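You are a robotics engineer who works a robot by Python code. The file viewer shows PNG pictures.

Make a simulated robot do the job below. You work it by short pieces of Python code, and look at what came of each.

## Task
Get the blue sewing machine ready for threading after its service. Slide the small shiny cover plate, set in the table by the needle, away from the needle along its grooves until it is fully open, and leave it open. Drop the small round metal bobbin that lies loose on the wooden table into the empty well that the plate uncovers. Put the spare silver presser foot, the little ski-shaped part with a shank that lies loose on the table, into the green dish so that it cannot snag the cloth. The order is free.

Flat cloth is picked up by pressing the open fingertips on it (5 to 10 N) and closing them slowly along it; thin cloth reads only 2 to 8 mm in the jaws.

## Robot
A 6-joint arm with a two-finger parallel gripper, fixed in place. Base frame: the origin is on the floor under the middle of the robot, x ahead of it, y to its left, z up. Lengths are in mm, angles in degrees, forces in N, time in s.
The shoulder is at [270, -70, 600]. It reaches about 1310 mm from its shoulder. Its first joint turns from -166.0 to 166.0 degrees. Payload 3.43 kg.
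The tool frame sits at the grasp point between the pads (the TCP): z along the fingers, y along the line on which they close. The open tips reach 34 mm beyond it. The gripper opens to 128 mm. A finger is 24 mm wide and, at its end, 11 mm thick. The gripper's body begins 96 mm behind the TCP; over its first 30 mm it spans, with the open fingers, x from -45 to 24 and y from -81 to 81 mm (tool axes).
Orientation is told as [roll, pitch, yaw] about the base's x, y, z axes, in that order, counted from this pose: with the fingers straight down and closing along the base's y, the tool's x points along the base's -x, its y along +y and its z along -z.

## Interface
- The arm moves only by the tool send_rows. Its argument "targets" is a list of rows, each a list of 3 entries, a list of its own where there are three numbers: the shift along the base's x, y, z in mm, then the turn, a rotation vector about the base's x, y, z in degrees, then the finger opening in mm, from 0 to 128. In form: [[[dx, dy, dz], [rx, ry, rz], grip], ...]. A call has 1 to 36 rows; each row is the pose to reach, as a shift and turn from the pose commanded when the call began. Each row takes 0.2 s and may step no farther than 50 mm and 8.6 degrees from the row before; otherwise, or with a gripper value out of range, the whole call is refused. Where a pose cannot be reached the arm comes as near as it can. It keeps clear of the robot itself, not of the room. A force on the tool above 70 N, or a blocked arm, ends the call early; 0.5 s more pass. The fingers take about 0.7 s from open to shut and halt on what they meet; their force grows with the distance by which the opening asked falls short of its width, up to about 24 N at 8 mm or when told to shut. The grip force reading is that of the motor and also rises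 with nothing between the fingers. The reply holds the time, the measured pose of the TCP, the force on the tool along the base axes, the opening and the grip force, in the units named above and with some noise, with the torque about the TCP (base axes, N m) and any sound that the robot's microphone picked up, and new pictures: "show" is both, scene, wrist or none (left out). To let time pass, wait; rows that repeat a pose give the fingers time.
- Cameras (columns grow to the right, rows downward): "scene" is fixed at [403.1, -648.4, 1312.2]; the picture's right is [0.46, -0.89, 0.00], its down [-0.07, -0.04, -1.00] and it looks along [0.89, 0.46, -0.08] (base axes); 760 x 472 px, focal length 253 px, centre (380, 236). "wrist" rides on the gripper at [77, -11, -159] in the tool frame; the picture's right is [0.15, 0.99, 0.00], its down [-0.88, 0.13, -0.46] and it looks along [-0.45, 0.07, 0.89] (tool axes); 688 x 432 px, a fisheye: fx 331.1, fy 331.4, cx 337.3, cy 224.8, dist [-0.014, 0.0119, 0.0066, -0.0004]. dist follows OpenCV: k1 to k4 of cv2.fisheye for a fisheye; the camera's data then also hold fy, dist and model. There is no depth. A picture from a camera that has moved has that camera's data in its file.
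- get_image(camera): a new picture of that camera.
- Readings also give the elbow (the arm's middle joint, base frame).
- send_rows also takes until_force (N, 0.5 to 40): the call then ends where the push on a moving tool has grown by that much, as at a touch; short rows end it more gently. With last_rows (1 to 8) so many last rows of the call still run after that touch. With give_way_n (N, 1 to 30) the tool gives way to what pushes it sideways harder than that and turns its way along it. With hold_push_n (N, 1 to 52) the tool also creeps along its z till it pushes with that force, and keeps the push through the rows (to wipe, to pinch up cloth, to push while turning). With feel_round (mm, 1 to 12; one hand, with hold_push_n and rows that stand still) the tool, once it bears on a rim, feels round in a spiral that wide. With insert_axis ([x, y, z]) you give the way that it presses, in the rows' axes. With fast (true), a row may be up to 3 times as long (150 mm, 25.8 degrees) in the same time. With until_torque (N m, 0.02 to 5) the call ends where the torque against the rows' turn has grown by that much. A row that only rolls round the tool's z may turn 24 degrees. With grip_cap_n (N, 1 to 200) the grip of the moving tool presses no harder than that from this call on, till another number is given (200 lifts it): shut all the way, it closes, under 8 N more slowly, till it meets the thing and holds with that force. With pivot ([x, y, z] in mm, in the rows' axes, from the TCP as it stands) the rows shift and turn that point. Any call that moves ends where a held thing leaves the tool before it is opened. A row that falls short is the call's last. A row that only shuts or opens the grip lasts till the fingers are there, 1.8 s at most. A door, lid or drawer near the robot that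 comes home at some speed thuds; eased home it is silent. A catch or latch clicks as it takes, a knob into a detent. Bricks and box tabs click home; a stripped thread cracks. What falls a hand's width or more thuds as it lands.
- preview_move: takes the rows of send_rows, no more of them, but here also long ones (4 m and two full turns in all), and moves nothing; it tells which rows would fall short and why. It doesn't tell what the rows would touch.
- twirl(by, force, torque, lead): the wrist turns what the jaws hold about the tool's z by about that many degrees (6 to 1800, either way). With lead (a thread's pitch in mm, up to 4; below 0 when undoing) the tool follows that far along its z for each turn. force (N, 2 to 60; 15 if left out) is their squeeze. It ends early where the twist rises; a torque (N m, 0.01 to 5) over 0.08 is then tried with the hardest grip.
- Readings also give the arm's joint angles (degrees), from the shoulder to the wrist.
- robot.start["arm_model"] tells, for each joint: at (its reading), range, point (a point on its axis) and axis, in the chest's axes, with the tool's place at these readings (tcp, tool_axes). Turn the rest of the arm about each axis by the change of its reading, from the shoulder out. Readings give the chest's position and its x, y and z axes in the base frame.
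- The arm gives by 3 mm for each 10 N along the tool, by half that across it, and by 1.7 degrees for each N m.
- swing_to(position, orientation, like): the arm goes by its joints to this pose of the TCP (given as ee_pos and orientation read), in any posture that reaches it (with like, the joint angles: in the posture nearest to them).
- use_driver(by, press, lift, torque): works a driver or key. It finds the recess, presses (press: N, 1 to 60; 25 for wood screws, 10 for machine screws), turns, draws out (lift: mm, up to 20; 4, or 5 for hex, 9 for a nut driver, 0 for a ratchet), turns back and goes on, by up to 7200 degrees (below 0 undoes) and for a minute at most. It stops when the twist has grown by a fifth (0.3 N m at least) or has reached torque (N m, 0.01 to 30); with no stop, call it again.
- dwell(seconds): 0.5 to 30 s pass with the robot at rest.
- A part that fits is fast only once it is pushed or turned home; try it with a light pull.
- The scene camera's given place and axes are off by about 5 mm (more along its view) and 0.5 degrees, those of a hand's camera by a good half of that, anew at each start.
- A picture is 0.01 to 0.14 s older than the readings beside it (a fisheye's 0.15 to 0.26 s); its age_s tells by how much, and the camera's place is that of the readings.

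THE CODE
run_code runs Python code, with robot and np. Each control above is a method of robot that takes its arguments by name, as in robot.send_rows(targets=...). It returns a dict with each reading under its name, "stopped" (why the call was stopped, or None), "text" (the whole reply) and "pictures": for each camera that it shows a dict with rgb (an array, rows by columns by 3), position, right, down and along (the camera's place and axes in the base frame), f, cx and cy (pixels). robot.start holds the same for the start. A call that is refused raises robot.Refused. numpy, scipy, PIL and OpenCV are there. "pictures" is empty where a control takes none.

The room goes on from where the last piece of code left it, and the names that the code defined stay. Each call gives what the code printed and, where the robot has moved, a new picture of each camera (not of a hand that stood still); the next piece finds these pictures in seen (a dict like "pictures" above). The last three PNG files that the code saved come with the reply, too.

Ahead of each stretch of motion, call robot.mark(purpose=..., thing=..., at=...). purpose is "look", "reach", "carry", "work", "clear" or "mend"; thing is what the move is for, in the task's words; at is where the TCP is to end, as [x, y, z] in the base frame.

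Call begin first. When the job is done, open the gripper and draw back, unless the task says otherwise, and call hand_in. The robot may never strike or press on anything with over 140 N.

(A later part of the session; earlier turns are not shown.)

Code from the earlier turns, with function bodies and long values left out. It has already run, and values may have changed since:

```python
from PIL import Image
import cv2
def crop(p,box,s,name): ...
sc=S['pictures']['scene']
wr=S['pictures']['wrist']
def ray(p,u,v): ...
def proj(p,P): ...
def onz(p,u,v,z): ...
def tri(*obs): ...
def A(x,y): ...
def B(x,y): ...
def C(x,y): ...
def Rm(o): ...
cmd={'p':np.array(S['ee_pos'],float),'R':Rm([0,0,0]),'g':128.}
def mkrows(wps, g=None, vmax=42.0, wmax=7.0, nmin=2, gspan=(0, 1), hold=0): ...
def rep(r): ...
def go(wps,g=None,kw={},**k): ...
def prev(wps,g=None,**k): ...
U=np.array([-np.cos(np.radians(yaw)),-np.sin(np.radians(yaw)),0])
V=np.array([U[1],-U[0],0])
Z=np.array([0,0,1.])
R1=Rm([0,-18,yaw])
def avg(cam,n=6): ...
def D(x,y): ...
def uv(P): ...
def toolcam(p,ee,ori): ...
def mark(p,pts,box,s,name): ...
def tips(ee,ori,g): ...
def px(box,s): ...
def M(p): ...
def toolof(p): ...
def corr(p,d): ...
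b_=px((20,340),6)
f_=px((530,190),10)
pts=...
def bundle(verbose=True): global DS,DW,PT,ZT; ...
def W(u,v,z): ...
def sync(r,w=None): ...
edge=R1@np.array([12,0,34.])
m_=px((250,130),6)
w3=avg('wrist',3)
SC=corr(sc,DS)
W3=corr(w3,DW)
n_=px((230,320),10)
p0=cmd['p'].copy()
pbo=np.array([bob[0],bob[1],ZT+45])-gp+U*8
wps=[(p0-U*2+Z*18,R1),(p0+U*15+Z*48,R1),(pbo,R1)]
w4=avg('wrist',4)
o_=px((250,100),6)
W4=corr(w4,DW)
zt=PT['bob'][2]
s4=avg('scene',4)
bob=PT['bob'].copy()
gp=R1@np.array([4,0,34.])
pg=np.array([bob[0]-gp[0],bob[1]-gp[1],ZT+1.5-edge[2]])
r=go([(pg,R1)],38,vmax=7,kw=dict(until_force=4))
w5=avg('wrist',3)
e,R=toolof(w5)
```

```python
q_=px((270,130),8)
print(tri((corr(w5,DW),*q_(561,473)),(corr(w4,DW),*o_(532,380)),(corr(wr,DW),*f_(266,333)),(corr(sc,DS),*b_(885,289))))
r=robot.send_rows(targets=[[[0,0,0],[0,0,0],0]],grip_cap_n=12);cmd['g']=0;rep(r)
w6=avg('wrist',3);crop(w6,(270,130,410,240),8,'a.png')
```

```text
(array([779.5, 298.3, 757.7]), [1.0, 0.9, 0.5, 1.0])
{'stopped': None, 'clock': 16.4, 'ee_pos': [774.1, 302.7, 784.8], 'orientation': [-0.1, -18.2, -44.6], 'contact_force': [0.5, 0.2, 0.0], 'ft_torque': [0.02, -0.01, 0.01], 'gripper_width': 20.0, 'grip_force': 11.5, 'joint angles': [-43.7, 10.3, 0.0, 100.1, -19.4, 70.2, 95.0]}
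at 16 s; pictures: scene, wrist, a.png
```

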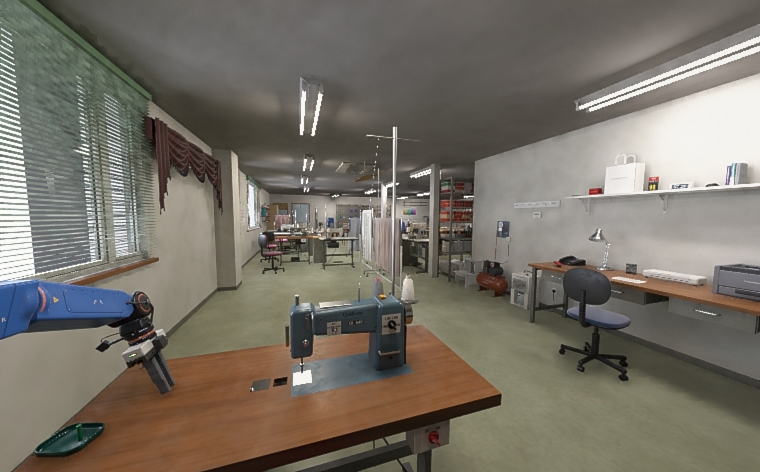

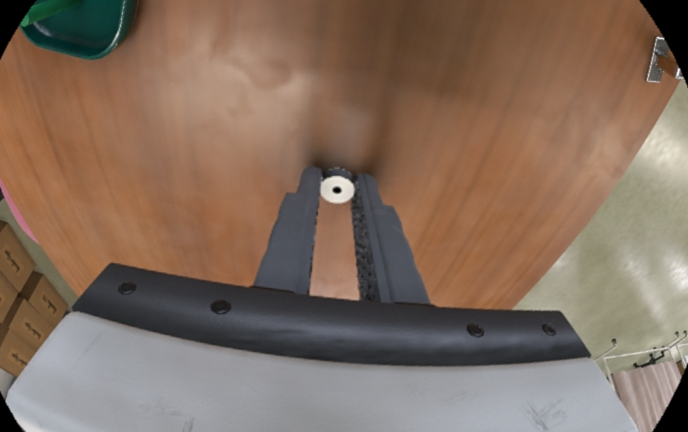

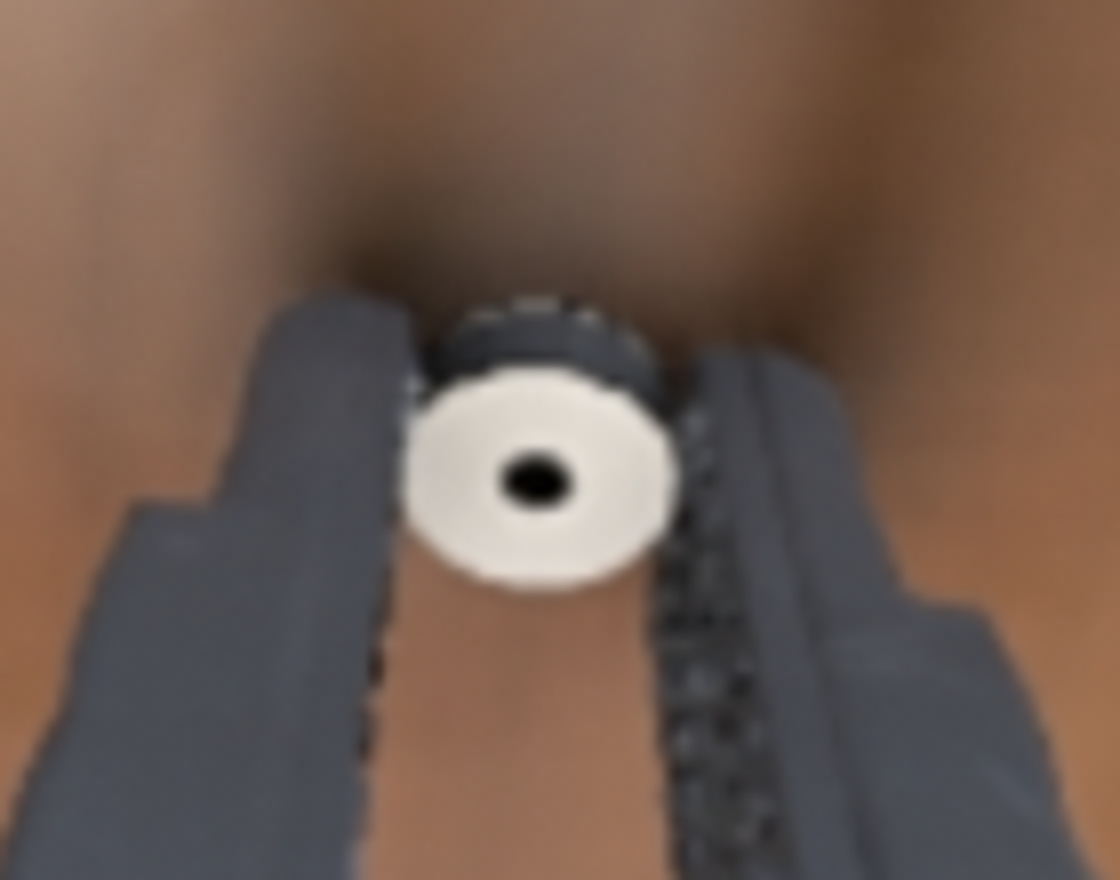

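```python
e,R=toolof(w6); bt=onz(corr(w6,DW),*q_(537,480),758); boff=bt-e; print(boff,R.T@boff)
well=W(-8.2,23.5,ZT)
pw=np.array([well[0]-boff[0],well[1]-boff[1],pg[2]])
pw_up=pw+Z*32+U*10
robot.mark(purpose='carry',thing='bobbin',at=pw.tolist())
d=(pw-pg)/np.linalg.norm(pw-pg)
r=go([(pg+Z*22+d*3,R1),(pg+Z*45+d*40,R1),(pw_up+Z*12-d*50,R1),(pw_up,R1)],vmax=36)
w7=avg('wrist',4);s7=avg('scene',3);print(pw_up,toolof(w7)[0])
crop(w7,(260,80,420,230),7,'a.png');crop(s7,(230,315,320,405),10,'b.png')
```

```text
[  7.184  -7.218 -30.916] [-0.066 -0.02  32.548]
{'stopped': None, 'clock': 19.5, 'ee_pos': [960.6, 27.8, 817.2], 'orientation': [-0.1, -18.1, -44.6], 'contact_force': [-0.1, -0.3, -0.3], 'ft_torque': [-0.01, -0.03, 0.03], 'gripper_width': 20.0, 'grip_force': 11.2, 'joint angles': [-13.5, 12.8, 0.0, 93.0, -17.0, 65.4, 64.0]}
[962.035  28.215 817.619] [960.942  27.459 818.328]
at 20 s; pictures: scene, wrist, a.png, b.png
```

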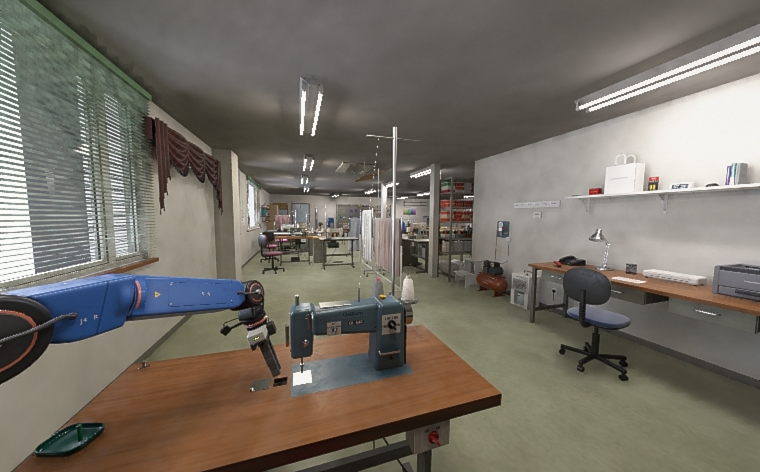

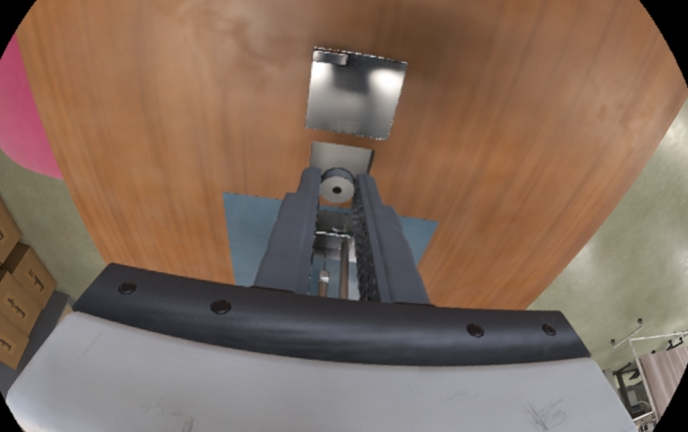

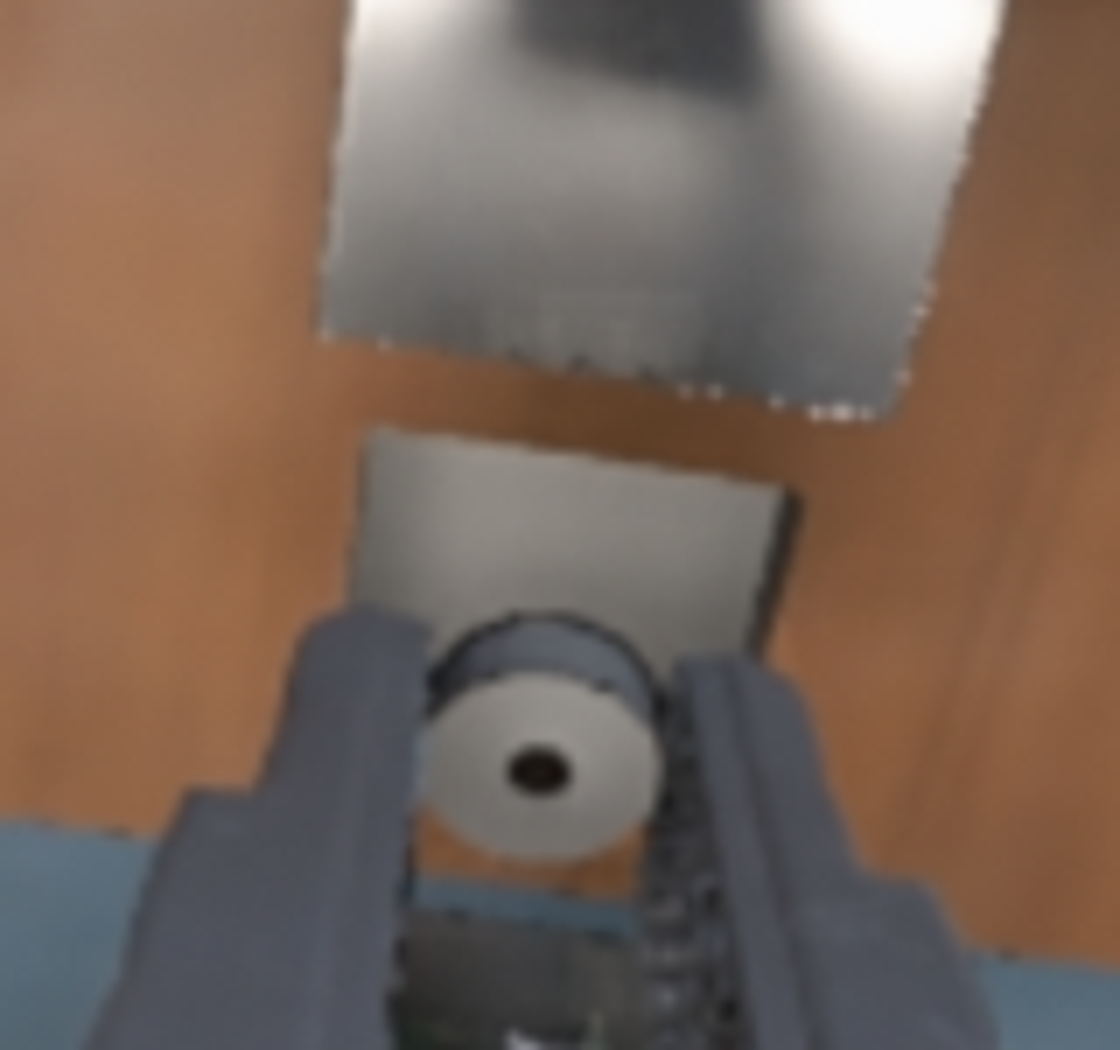

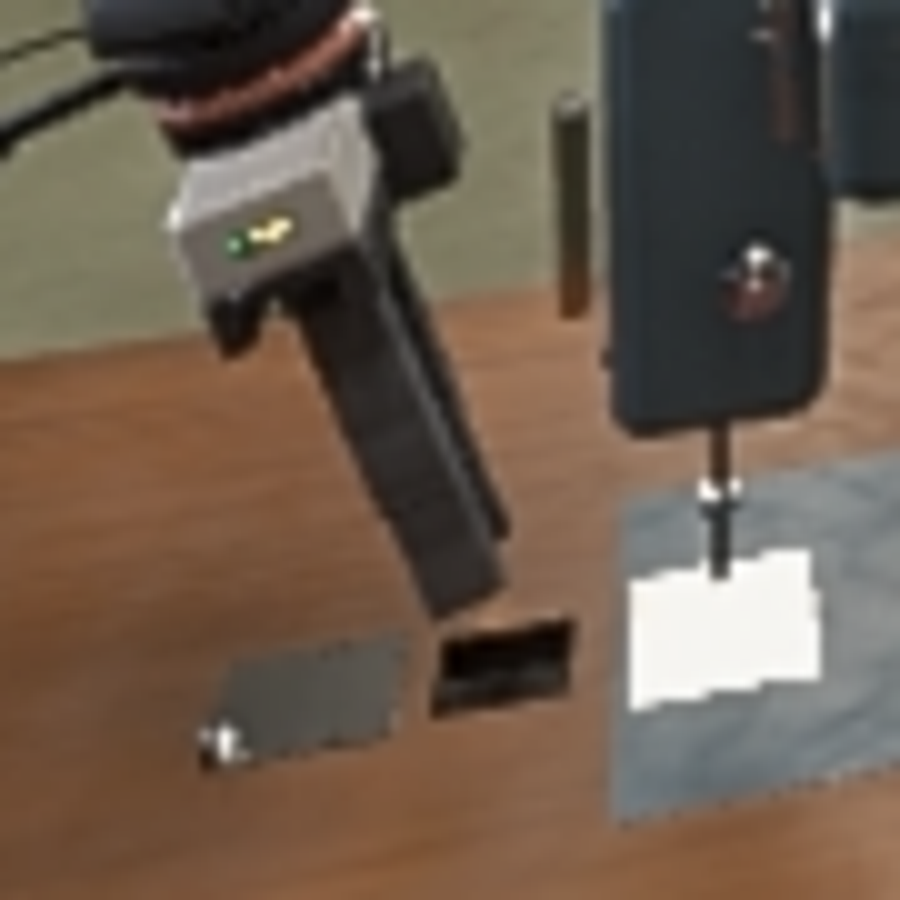

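```python
t_=px((260,80),7);W7=corr(w7,DW)
c1,c2=[uv(onz(W7,*t_(*q),ZT)) for q in[(365,426),(805,490)]]
print('well',c1,c2,'plate',[uv(onz(W7,*t_(*q),750)) for q in[(318,338),(897,420)]])
wd=c2[1]-c1[1]; wu=(c1[0]+c2[0])/2-wd/2; wv=(c1[1]+c2[1])/2; print(wd,wu,wv)
assert abs(wu+8.2)<4 and abs(wv-23.5)<4
well=W(wu,wv,ZT)
cmd['p']=toolof(w7)[0]*.7+.3*np.array(r['ee_pos'])
pw=np.array([well[0]-boff[0],well[1]-boff[1],pg[2]+.3])
r=go([(pw,R1)],vmax=7,kw=dict(until_force=4))
w8=avg('wrist',3);s8=avg('scene',3);print(pw,toolof(w8)[0])
crop(w8,(260,100,420,250),7,'a.png');crop(s8,(230,315,320,405),10,'b.png')
```

```text
well [ 11.022   1.923 748.074] [ 10.843  46.198 748.074] plate [array([ 21.409,  -3.427, 750.   ]), array([ 21.631,  53.034, 750.   ])]
44.27594356295719 -11.205352114632777 24.060477527308112
{'stopped': None, 'clock': 21.5, 'ee_pos': [972.3, 21.4, 788.1], 'orientation': [-0.1, -18.1, -44.6], 'contact_force': [-0.5, -0.2, 0.0], 'ft_torque': [-0.02, -0.01, -0.02], 'gripper_width': 20.0, 'grip_force': 11.3, 'joint angles': [-12.8, 14.3, 0.0, 94.5, -17.3, 62.3, 64.3]}
[971.689  19.482 785.919] [971.868  21.103 788.611]
at 21 s; pictures: scene, wrist, a.png, b.png
```

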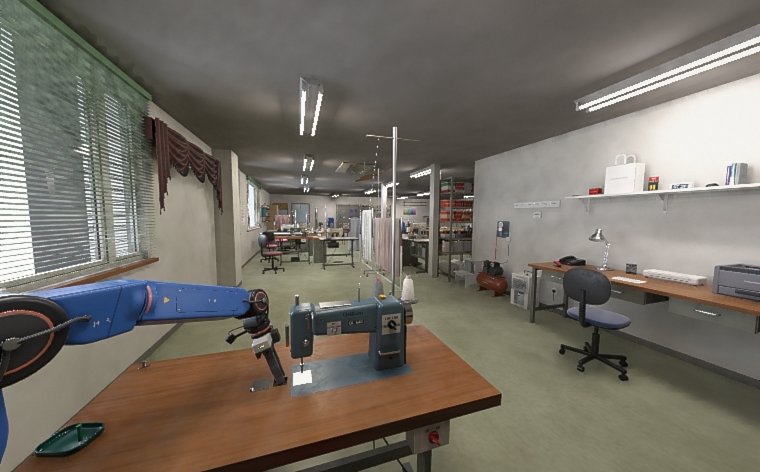

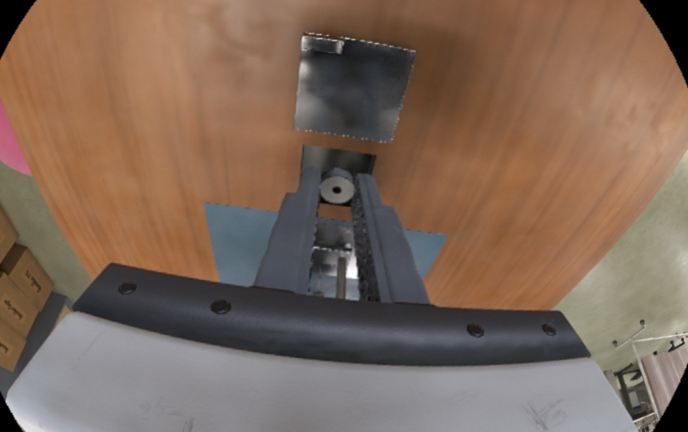

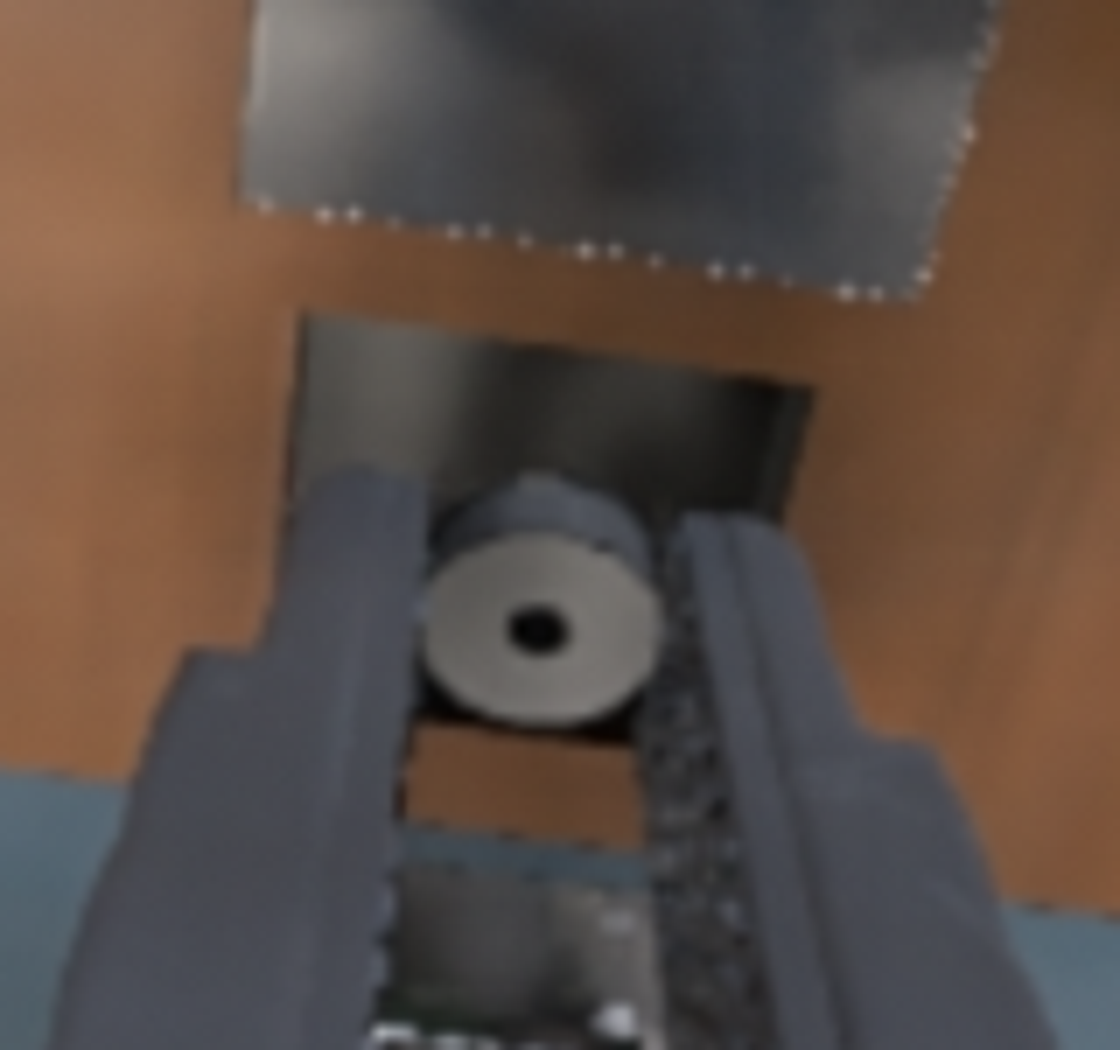

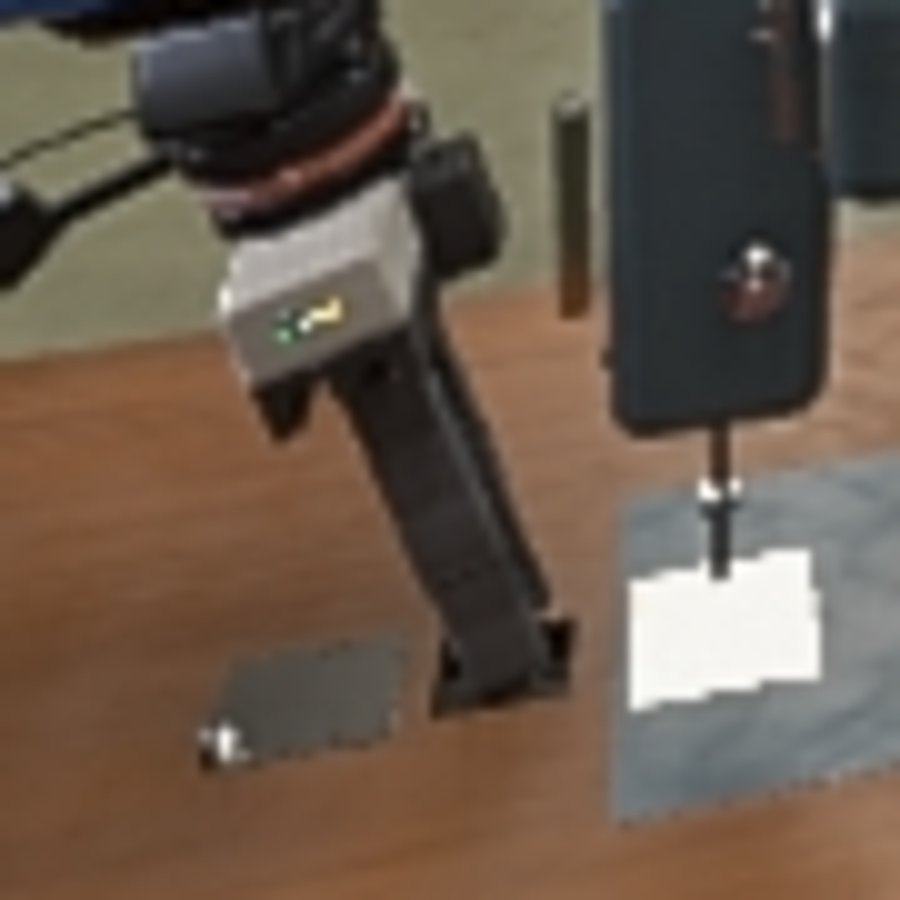

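```python
robot.mark(purpose='clear',thing='bobbin',at=(pw+Z*40+U*25).tolist())
r=robot.send_rows(targets=[[[0,0,0],[0,0,0],38]]);cmd['g']=38;print(r['text'])
w9=avg('wrist',4);crop(w9,(190,20,470,260),4.5,'a.png')
for w in (w8,w9):
    Wx=corr(w,DW);u_=px((260,100),7)
    print('plate',[uv(onz(Wx,*u_(*q),750)).round(1) for q in[(238,205),(922,303)]],'well',[uv(onz(Wx,*u_(*q),ZT)).round(1) for q in[(297,312),(818,385),(530,735)]],'bed',[uv(onz(Wx,*q,ZT)).round(1) for q in[u_(520,838),(204,202.5),(447,234)]])
```

```text
clock: 22.1
ee_pos: [972.6, 21.3, 787.9]
orientation: [-0.1, -18.1, -44.6]
contact_force: [0.0, -0.1, 0.2]
mean force: [-0.37, 0.08, -0.04]
ft_torque: [-0.02, -0.01, -0.05]
gripper_width: 38.2
grip_force: 0.1
joint angles: [-12.8, 14.4, 0.0, 94.4, -17.3, 62.3, 64.2]
elbow: [451.9, -29.7, 1145.0]
joints allow a turn about the tool's z of: [100.0, -230.0]
chest position: [270.1, -1.9, 597.3]
chest axes: [[1.0, 0.0, -0.0018], [0.0, 1.0, 0.0003], [0.0018, -0.0003, 1.0]]
plate [array([ 24.1,  -4.7, 750. ]), array([ 24.1,  52.3, 750. ])] well [array([ 13.2,   0.8, 748.1]), array([ 13.3,  45.8, 748.1]), array([-31.1,  26.9, 748.1])] bed [array([-45.1,  27.8, 748.1]), array([-44.9, -68.2, 748.1]), array([-45. , 114.2, 748.1])]
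plate [array([ 23.9,  -4.6, 750. ]), array([ 24. ,  52.3, 750. ])] well [array([ 13.1,   0.9, 748.1]), array([ 13.2,  45.9, 748.1]), array([-31.1,  27. , 748.1])] bed [array([-45.1,  27.9, 748.1]), array([-44.9, -68. , 748.1]), array([-44.9, 114.2, 748.1])]
at 22 s; pictures: scene, wrist, a.png
```

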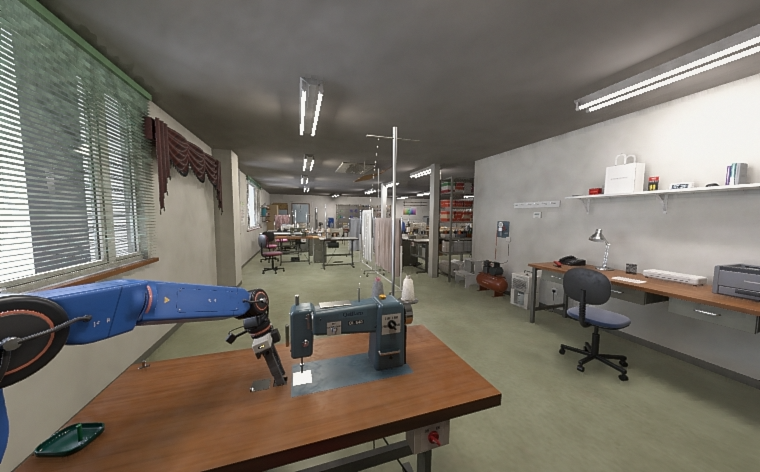

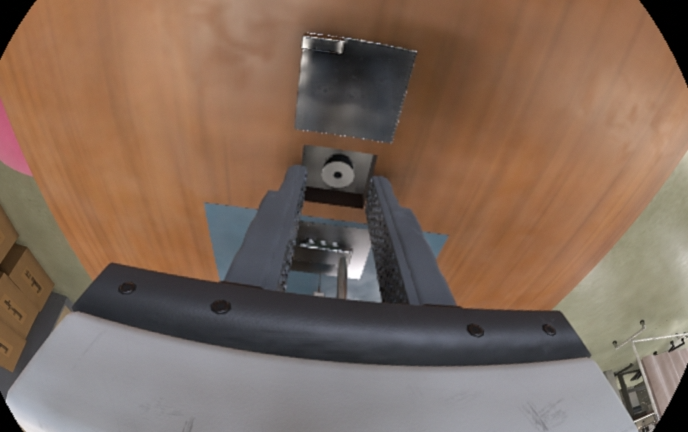

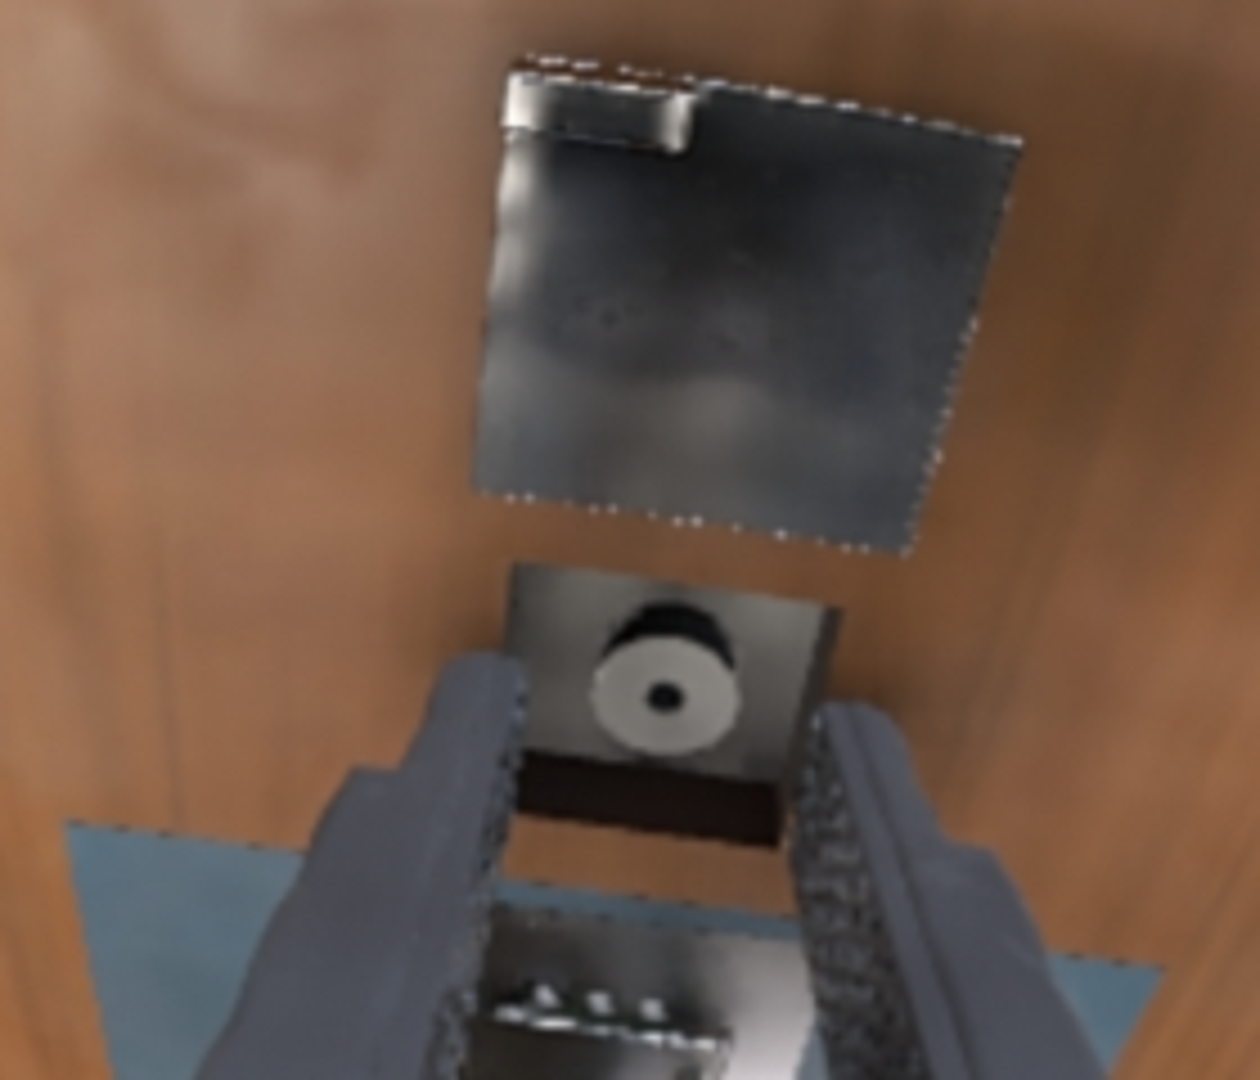

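```python
v_=px((590,10),12);W4=corr(w4,DW);WR=corr(wr,DW);SC=corr(sc,DS)
fc=np.array([onz(W4,*v_(*q),752) for q in [(303,217),(465,240),(388,700),(230,686)]]);print(fc,fc.mean(0))
ax=(fc[2]+fc[3]-fc[0]-fc[1])/2;print(np.linalg.norm(ax),np.degrees(np.arctan2(ax[1],ax[0])),np.linalg.norm(fc[1]-fc[0]))
for z in(772,775):print(np.array([onz(W4,*v_(*q),z) for q in [(527,490),(630,505),(608,640),(503,625)]]))
crop(wr,(545,85,625,165),12,'a.png');crop(w4,(40,0,190,70),8,'b.png');crop(s4,(25,410,115,470),12,'c.png')
```

```text
[[787.771 523.085 752.   ]
 [793.561 534.983 752.   ]
 [820.305 522.551 752.   ]
 [814.371 510.413 752.   ]] [804.002 522.758 752.   ]
29.47766698449211 -25.201441080590325 13.2317891507554
[[797.595 521.251 772.   ]
 [801.373 528.807 772.   ]
 [808.882 525.763 772.   ]
 [804.878 517.968 772.   ]]
[[795.593 518.965 775.   ]
 [799.308 526.396 775.   ]
 [806.693 523.403 775.   ]
 [802.755 515.737 775.   ]]
at 22 s; pictures: a.png, b.png, c.png
```

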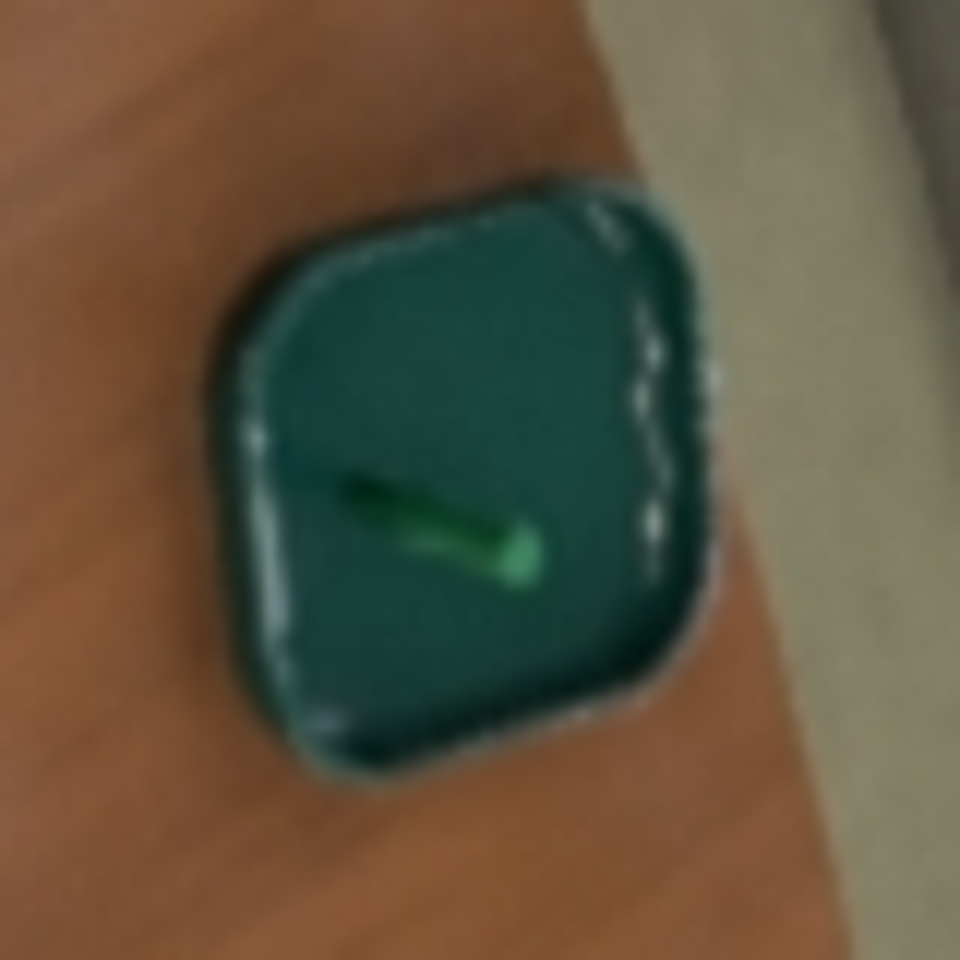

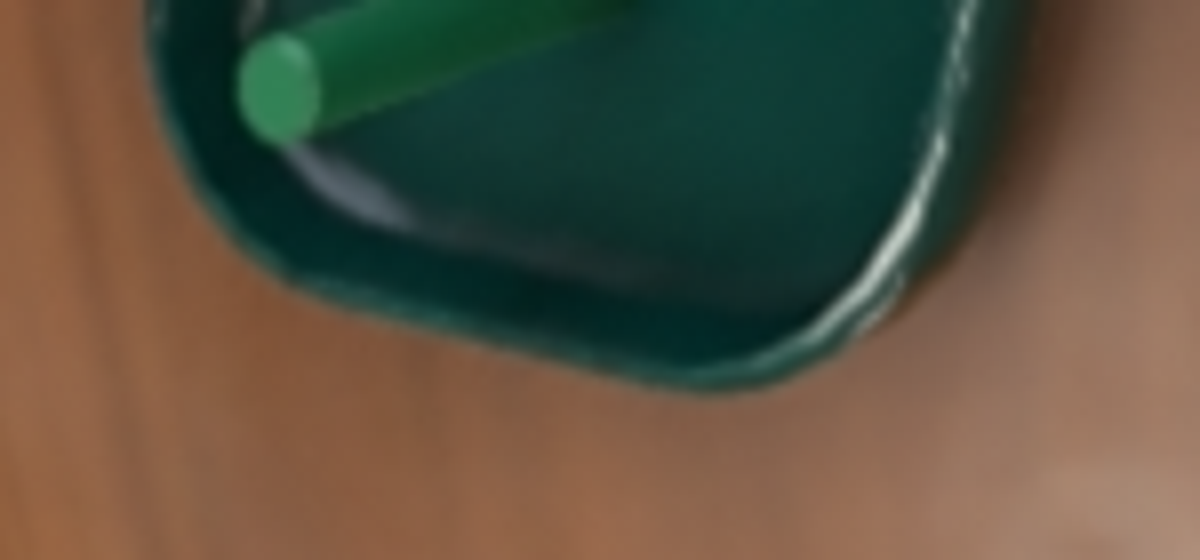

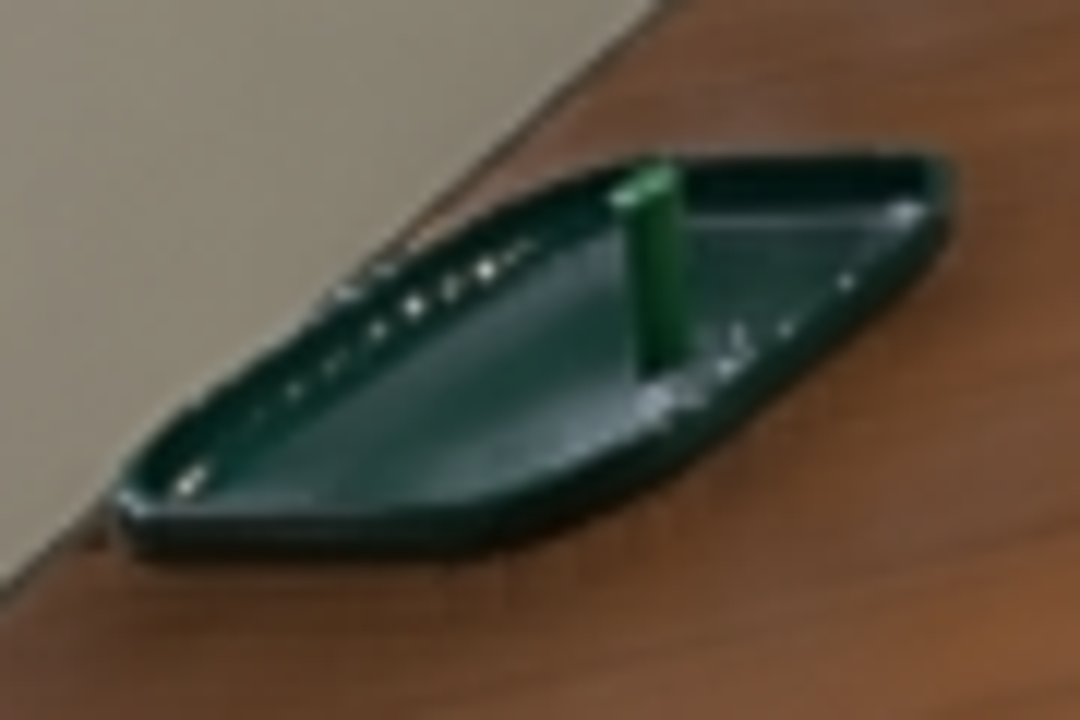

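```python
def ortho(p,c,z,half=90,s=5):
    xs=np.arange(-half,half,1/s); X,Y=np.meshgrid(c[0]-xs,c[1]-xs,indexing='ij')
    q=proj(p,np.stack([X.ravel(),Y.ravel(),np.full(X.size,z)],1)).astype(np.float32)
    im=cv2.remap(p['rgb'],q[:,0].reshape(X.shape),q[:,1].reshape(X.shape),cv2.INTER_CUBIC)
    return im
im=np.hstack([ortho(p,(580,290),764,s=3.5) for p in (WR,SC)]);Image.fromarray(im).save('a.png')
x_=px((545,85),12)
print(np.array([onz(WR,*x_(*q),764) for q in [(250,400),(275,650),(370,780),(620,705),(718,560),(700,290),(590,180),(350,260)]]).round(0), onz(WR,*x_(360,495),751))
ft=np.array([803.4,523.2]);R2=Rm([0,0,-25])
pfo=np.array([ft[0],ft[1],ZT+34+55])
cmd['p']=toolof(w9)[0]*.7+.3*np.array(r['ee_pos'])
p0=cmd['p'].copy()
prev([(p0+Z*40+U*25,R1),(p0+Z*55+U*110+V*40,R1),(pfo,R2)])
# wall: foot of the wall seen from wrist start picture
print([onz(WR,*q,0).round(0) for q in[(600,40),(636,200),(640,350)]])
```

```text
[[579. 229. 764.]
 [613. 248. 764.]
 [628. 275. 764.]
 [602. 325. 764.]
 [574. 338. 764.]
 [535. 317. 764.]
 [526. 287. 764.]
 [553. 242. 764.]] [586.297 267.531 751.   ]
18 every row is in reach
[array([142., 963.,   0.]), array([ 833., 1605.,    0.]), array([2145., 2935.,    0.])]
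at 22 s; pictures: scene, wrist, a.png
```

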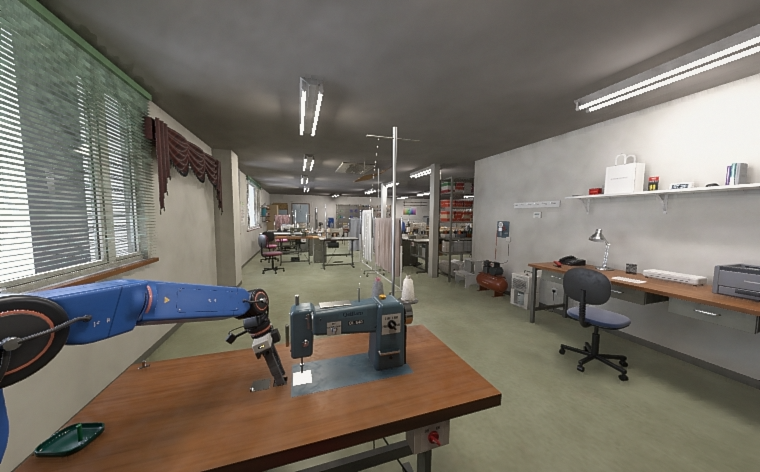

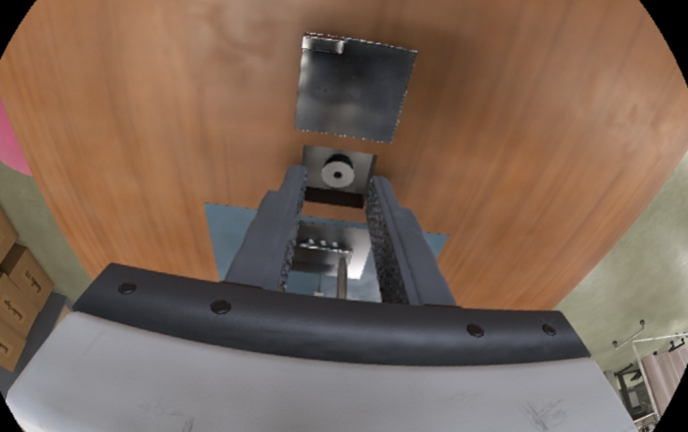

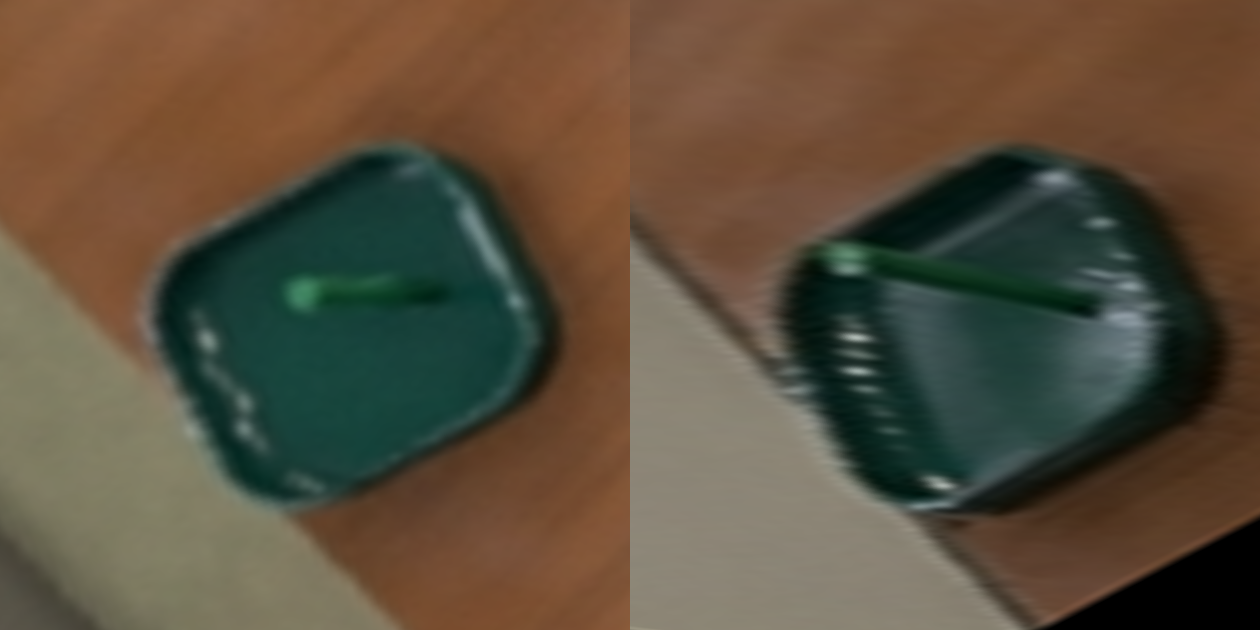

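```python
r=go([(p0+Z*40+U*25,R1)],vmax=30)
robot.mark(purpose='reach',thing='spare presser foot',at=[ft[0],ft[1],789])
r=go([(p0+Z*55+U*110+V*40,Rm([0,-15,-42])),(pfo,R2)])
w10=avg('wrist',4);print(pfo,toolof(w10)[0]);crop(w10,(270,100,410,230),8,'a.png')
```

```text
{'stopped': None, 'clock': 23.0, 'ee_pos': [952.7, 38.7, 826.9], 'orientation': [-0.1, -18.1, -44.6], 'contact_force': [-0.7, -0.3, -0.2], 'ft_torque': [-0.02, 0.02, -0.01], 'gripper_width': 38.2, 'grip_force': 0.1, 'joint angles': [-14.7, 12.2, 0.0, 92.8, -17.1, 66.5, 64.9]}
{'stopped': None, 'clock': 27.4, 'ee_pos': [803.9, 522.6, 834.8], 'orientation': [0.0, -0.1, -25.1], 'contact_force': [-0.7, 0.9, -0.4], 'ft_torque': [0.0, -0.01, -0.04], 'gripper_width': 38.2, 'grip_force': 0.0, 'joint angles': [-48.0, 27.7, 0.0, 67.2, -0.1, 85.0, 73.1]}
[803.4   523.2   837.074] [803.801 522.315 835.769]
at 27 s; pictures: scene, wrist, a.png
```

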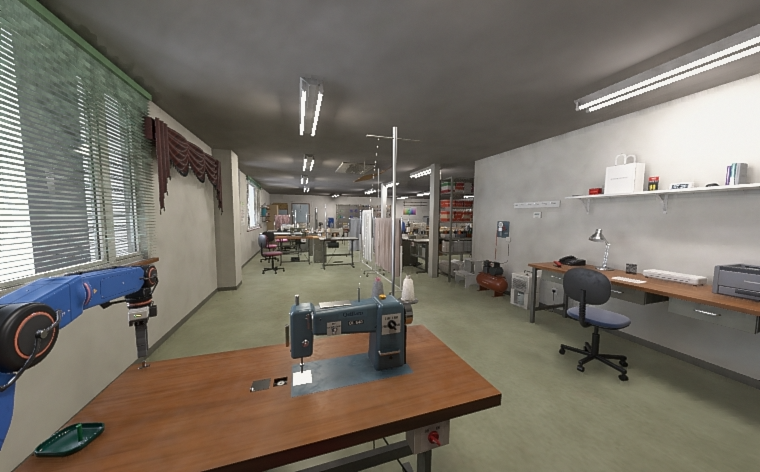

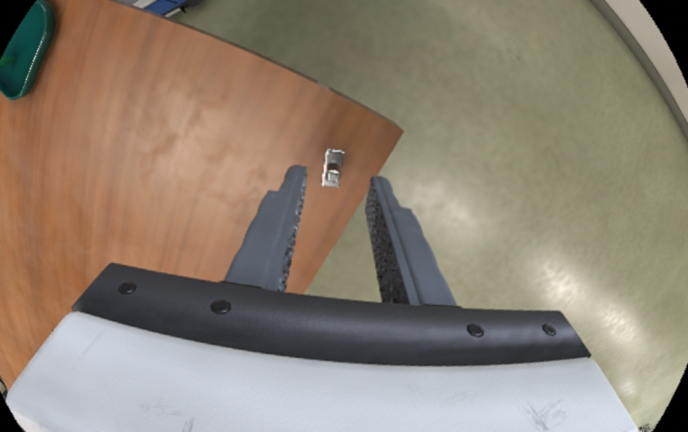

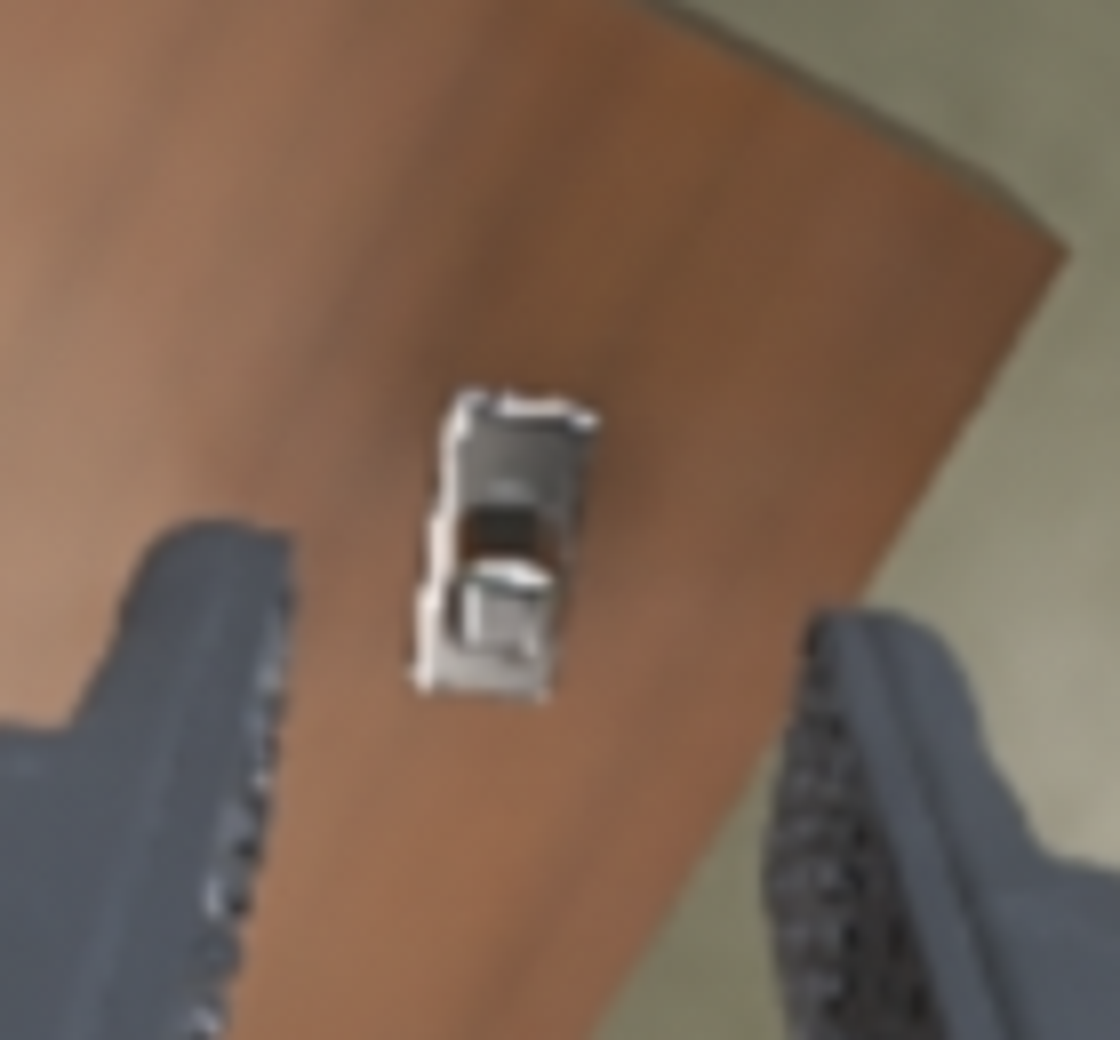

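```python
y_=px((270,100),8);W10=corr(w10,DW)
fc=np.array([onz(W10,*y_(*q),752) for q in [(455,395),(598,415),(548,703),(415,688)]]);print(fc,fc.mean(0))
ax=(fc[2]+fc[3]-fc[0]-fc[1])/2;ang=np.degrees(np.arctan2(ax[1],ax[0]));print(ang)
top=onz(W10,*y_(503,615),772);print(top,tri((W10,*y_(503,615)),(W4,*v_(568,566))),onz(W10,*y_(1075,250),ZT))
ft=(top[:2]+fc.mean(0)[:2])/2
assert np.linalg.norm(ft-[803.4,523.2])<7 and abs(ang+25)<6
R2=Rm([0,0,ang])
cmd['p']=toolof(w10)[0]*.7+.3*np.array(r['ee_pos'])
pf=np.array([ft[0],ft[1],ZT+34+8])
r=go([(pf,R2)],30,vmax=14)
w11=avg('wrist',3);print(pf,toolof(w11)[0]);crop(w11,(270,130,410,250),8,'a.png')
```

```text
[[789.204 518.884 752.   ]
 [794.96  531.121 752.   ]
 [821.391 518.296 752.   ]
 [816.108 506.368 752.   ]] [805.416 518.667 752.   ]
-25.414642568689512
[804.972 518.903 772.   ] (array([802. , 520. , 776.2]), [1.6, 1.6]) [792.627 579.096 748.074]
{'stopped': None, 'clock': 28.7, 'ee_pos': [804.7, 518.2, 790.6], 'orientation': [-0.3, 0.1, -25.4], 'contact_force': [-0.7, 0.1, 0.0], 'ft_torque': [0.05, 0.03, -0.03], 'gripper_width': 29.8, 'grip_force': 0.1, 'joint angles': [-47.8, 27.8, 0.0, 72.2, -0.1, 80.1, 73.3]}
[805.194 518.785 790.074] [805.408 518.449 791.801]
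at 29 s; pictures: scene, wrist, a.png
```

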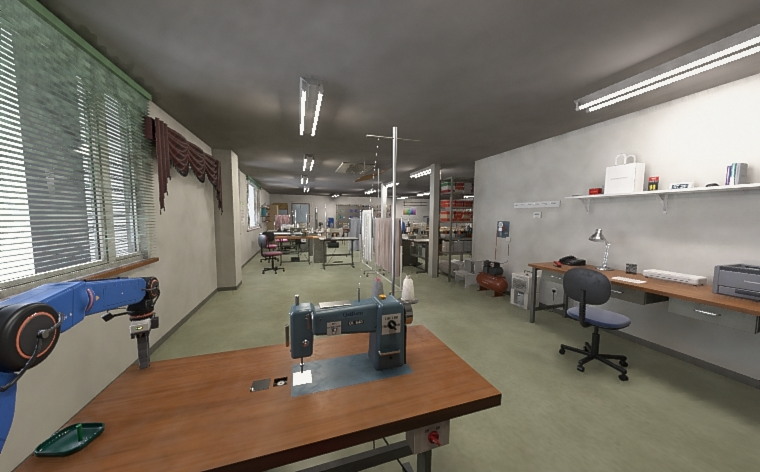

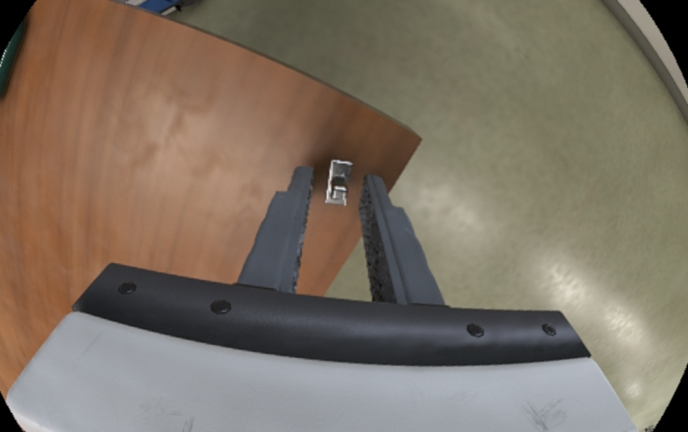

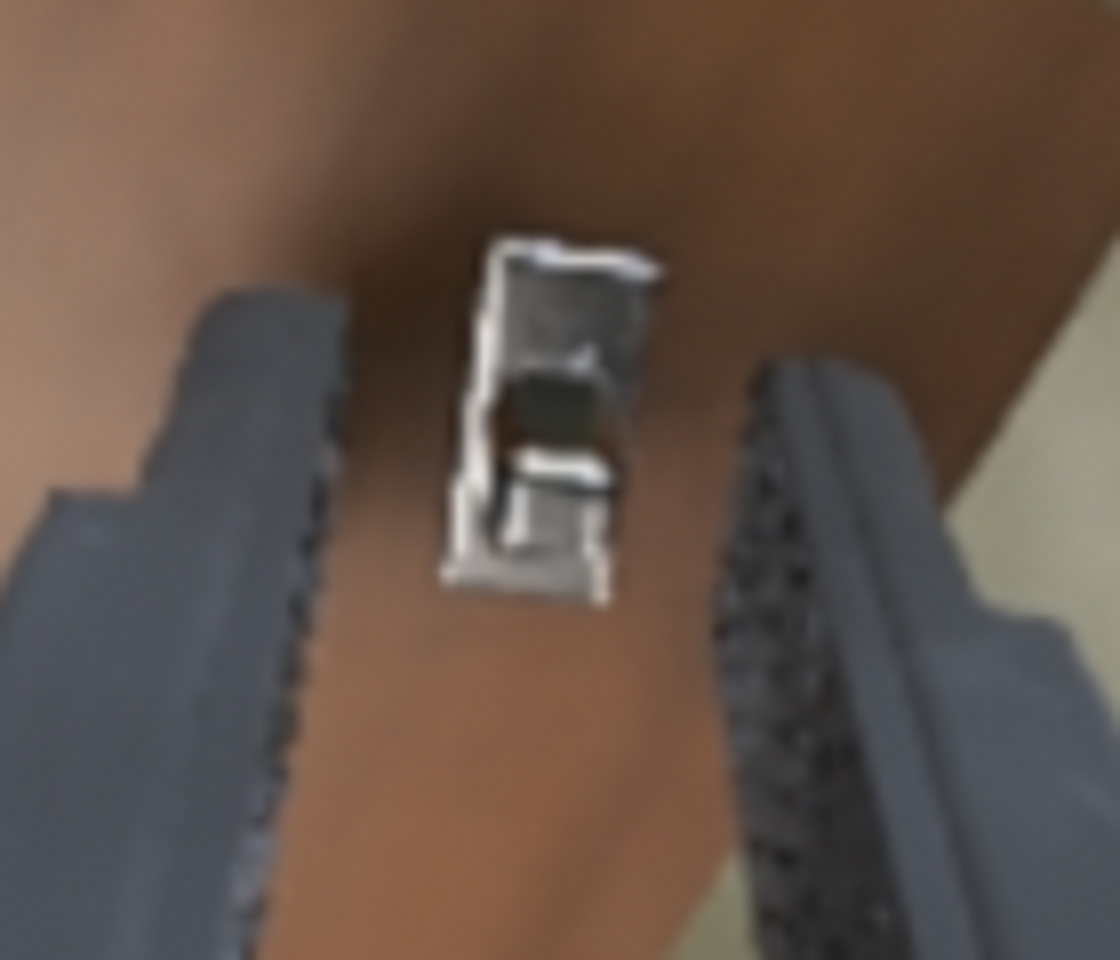

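```python
r=robot.send_rows(targets=[[[0,0,0],[0,0,0],0]],grip_cap_n=12);cmd['g']=0;rep(r)
assert 4<r['gripper_width']<14
R3=Rm([0,0,-58])
pd=np.array([570.5,294.,pf[2]+3]);pd_up=pd+Z*58
d=(pd-pf)/np.linalg.norm(pd-pf)
robot.mark(purpose='carry',thing='spare presser foot',at=pd.tolist())
r=go([(pf+Z*25+d*3,R2),(pf+Z*62+d*45,Rm([0,0,-30])),(pd_up+Z*10-d*45,Rm([0,0,-54])),(pd_up,R3)],vmax=36)
w12=avg('wrist',4);s12=avg('scene',3);print(pd_up,toolof(w12)[0]);crop(w12,(240,80,440,260),6,'a.png');crop(s12,(0,360,130,472),8,'b.png')
```

```text
{'stopped': None, 'clock': 30.3, 'ee_pos': [804.9, 518.2, 790.3], 'orientation': [-0.3, 0.1, -25.4], 'contact_force': [0.1, 0.5, 1.0], 'ft_torque': [0.01, 0.02, 0.02], 'gripper_width': 9.5, 'grip_force': 13.0, 'joint angles': [-47.8, 27.9, 0.0, 72.2, -0.2, 80.2, 73.4]}
{'stopped': None, 'clock': 34.1, 'ee_pos': [570.5, 296.1, 850.0], 'orientation': [0.1, 0.0, -57.6], 'contact_force': [0.5, -0.1, 0.8], 'ft_torque': [0.03, 0.01, 0.0], 'gripper_width': 9.1, 'grip_force': 12.6, 'joint angles': [-50.7, -5.8, 0.0, 109.3, 0.0, 76.3, 108.4]}
[570.5   294.    851.074] [568.989 294.369 852.015]
at 34 s; pictures: scene, wrist, a.png, b.png
```

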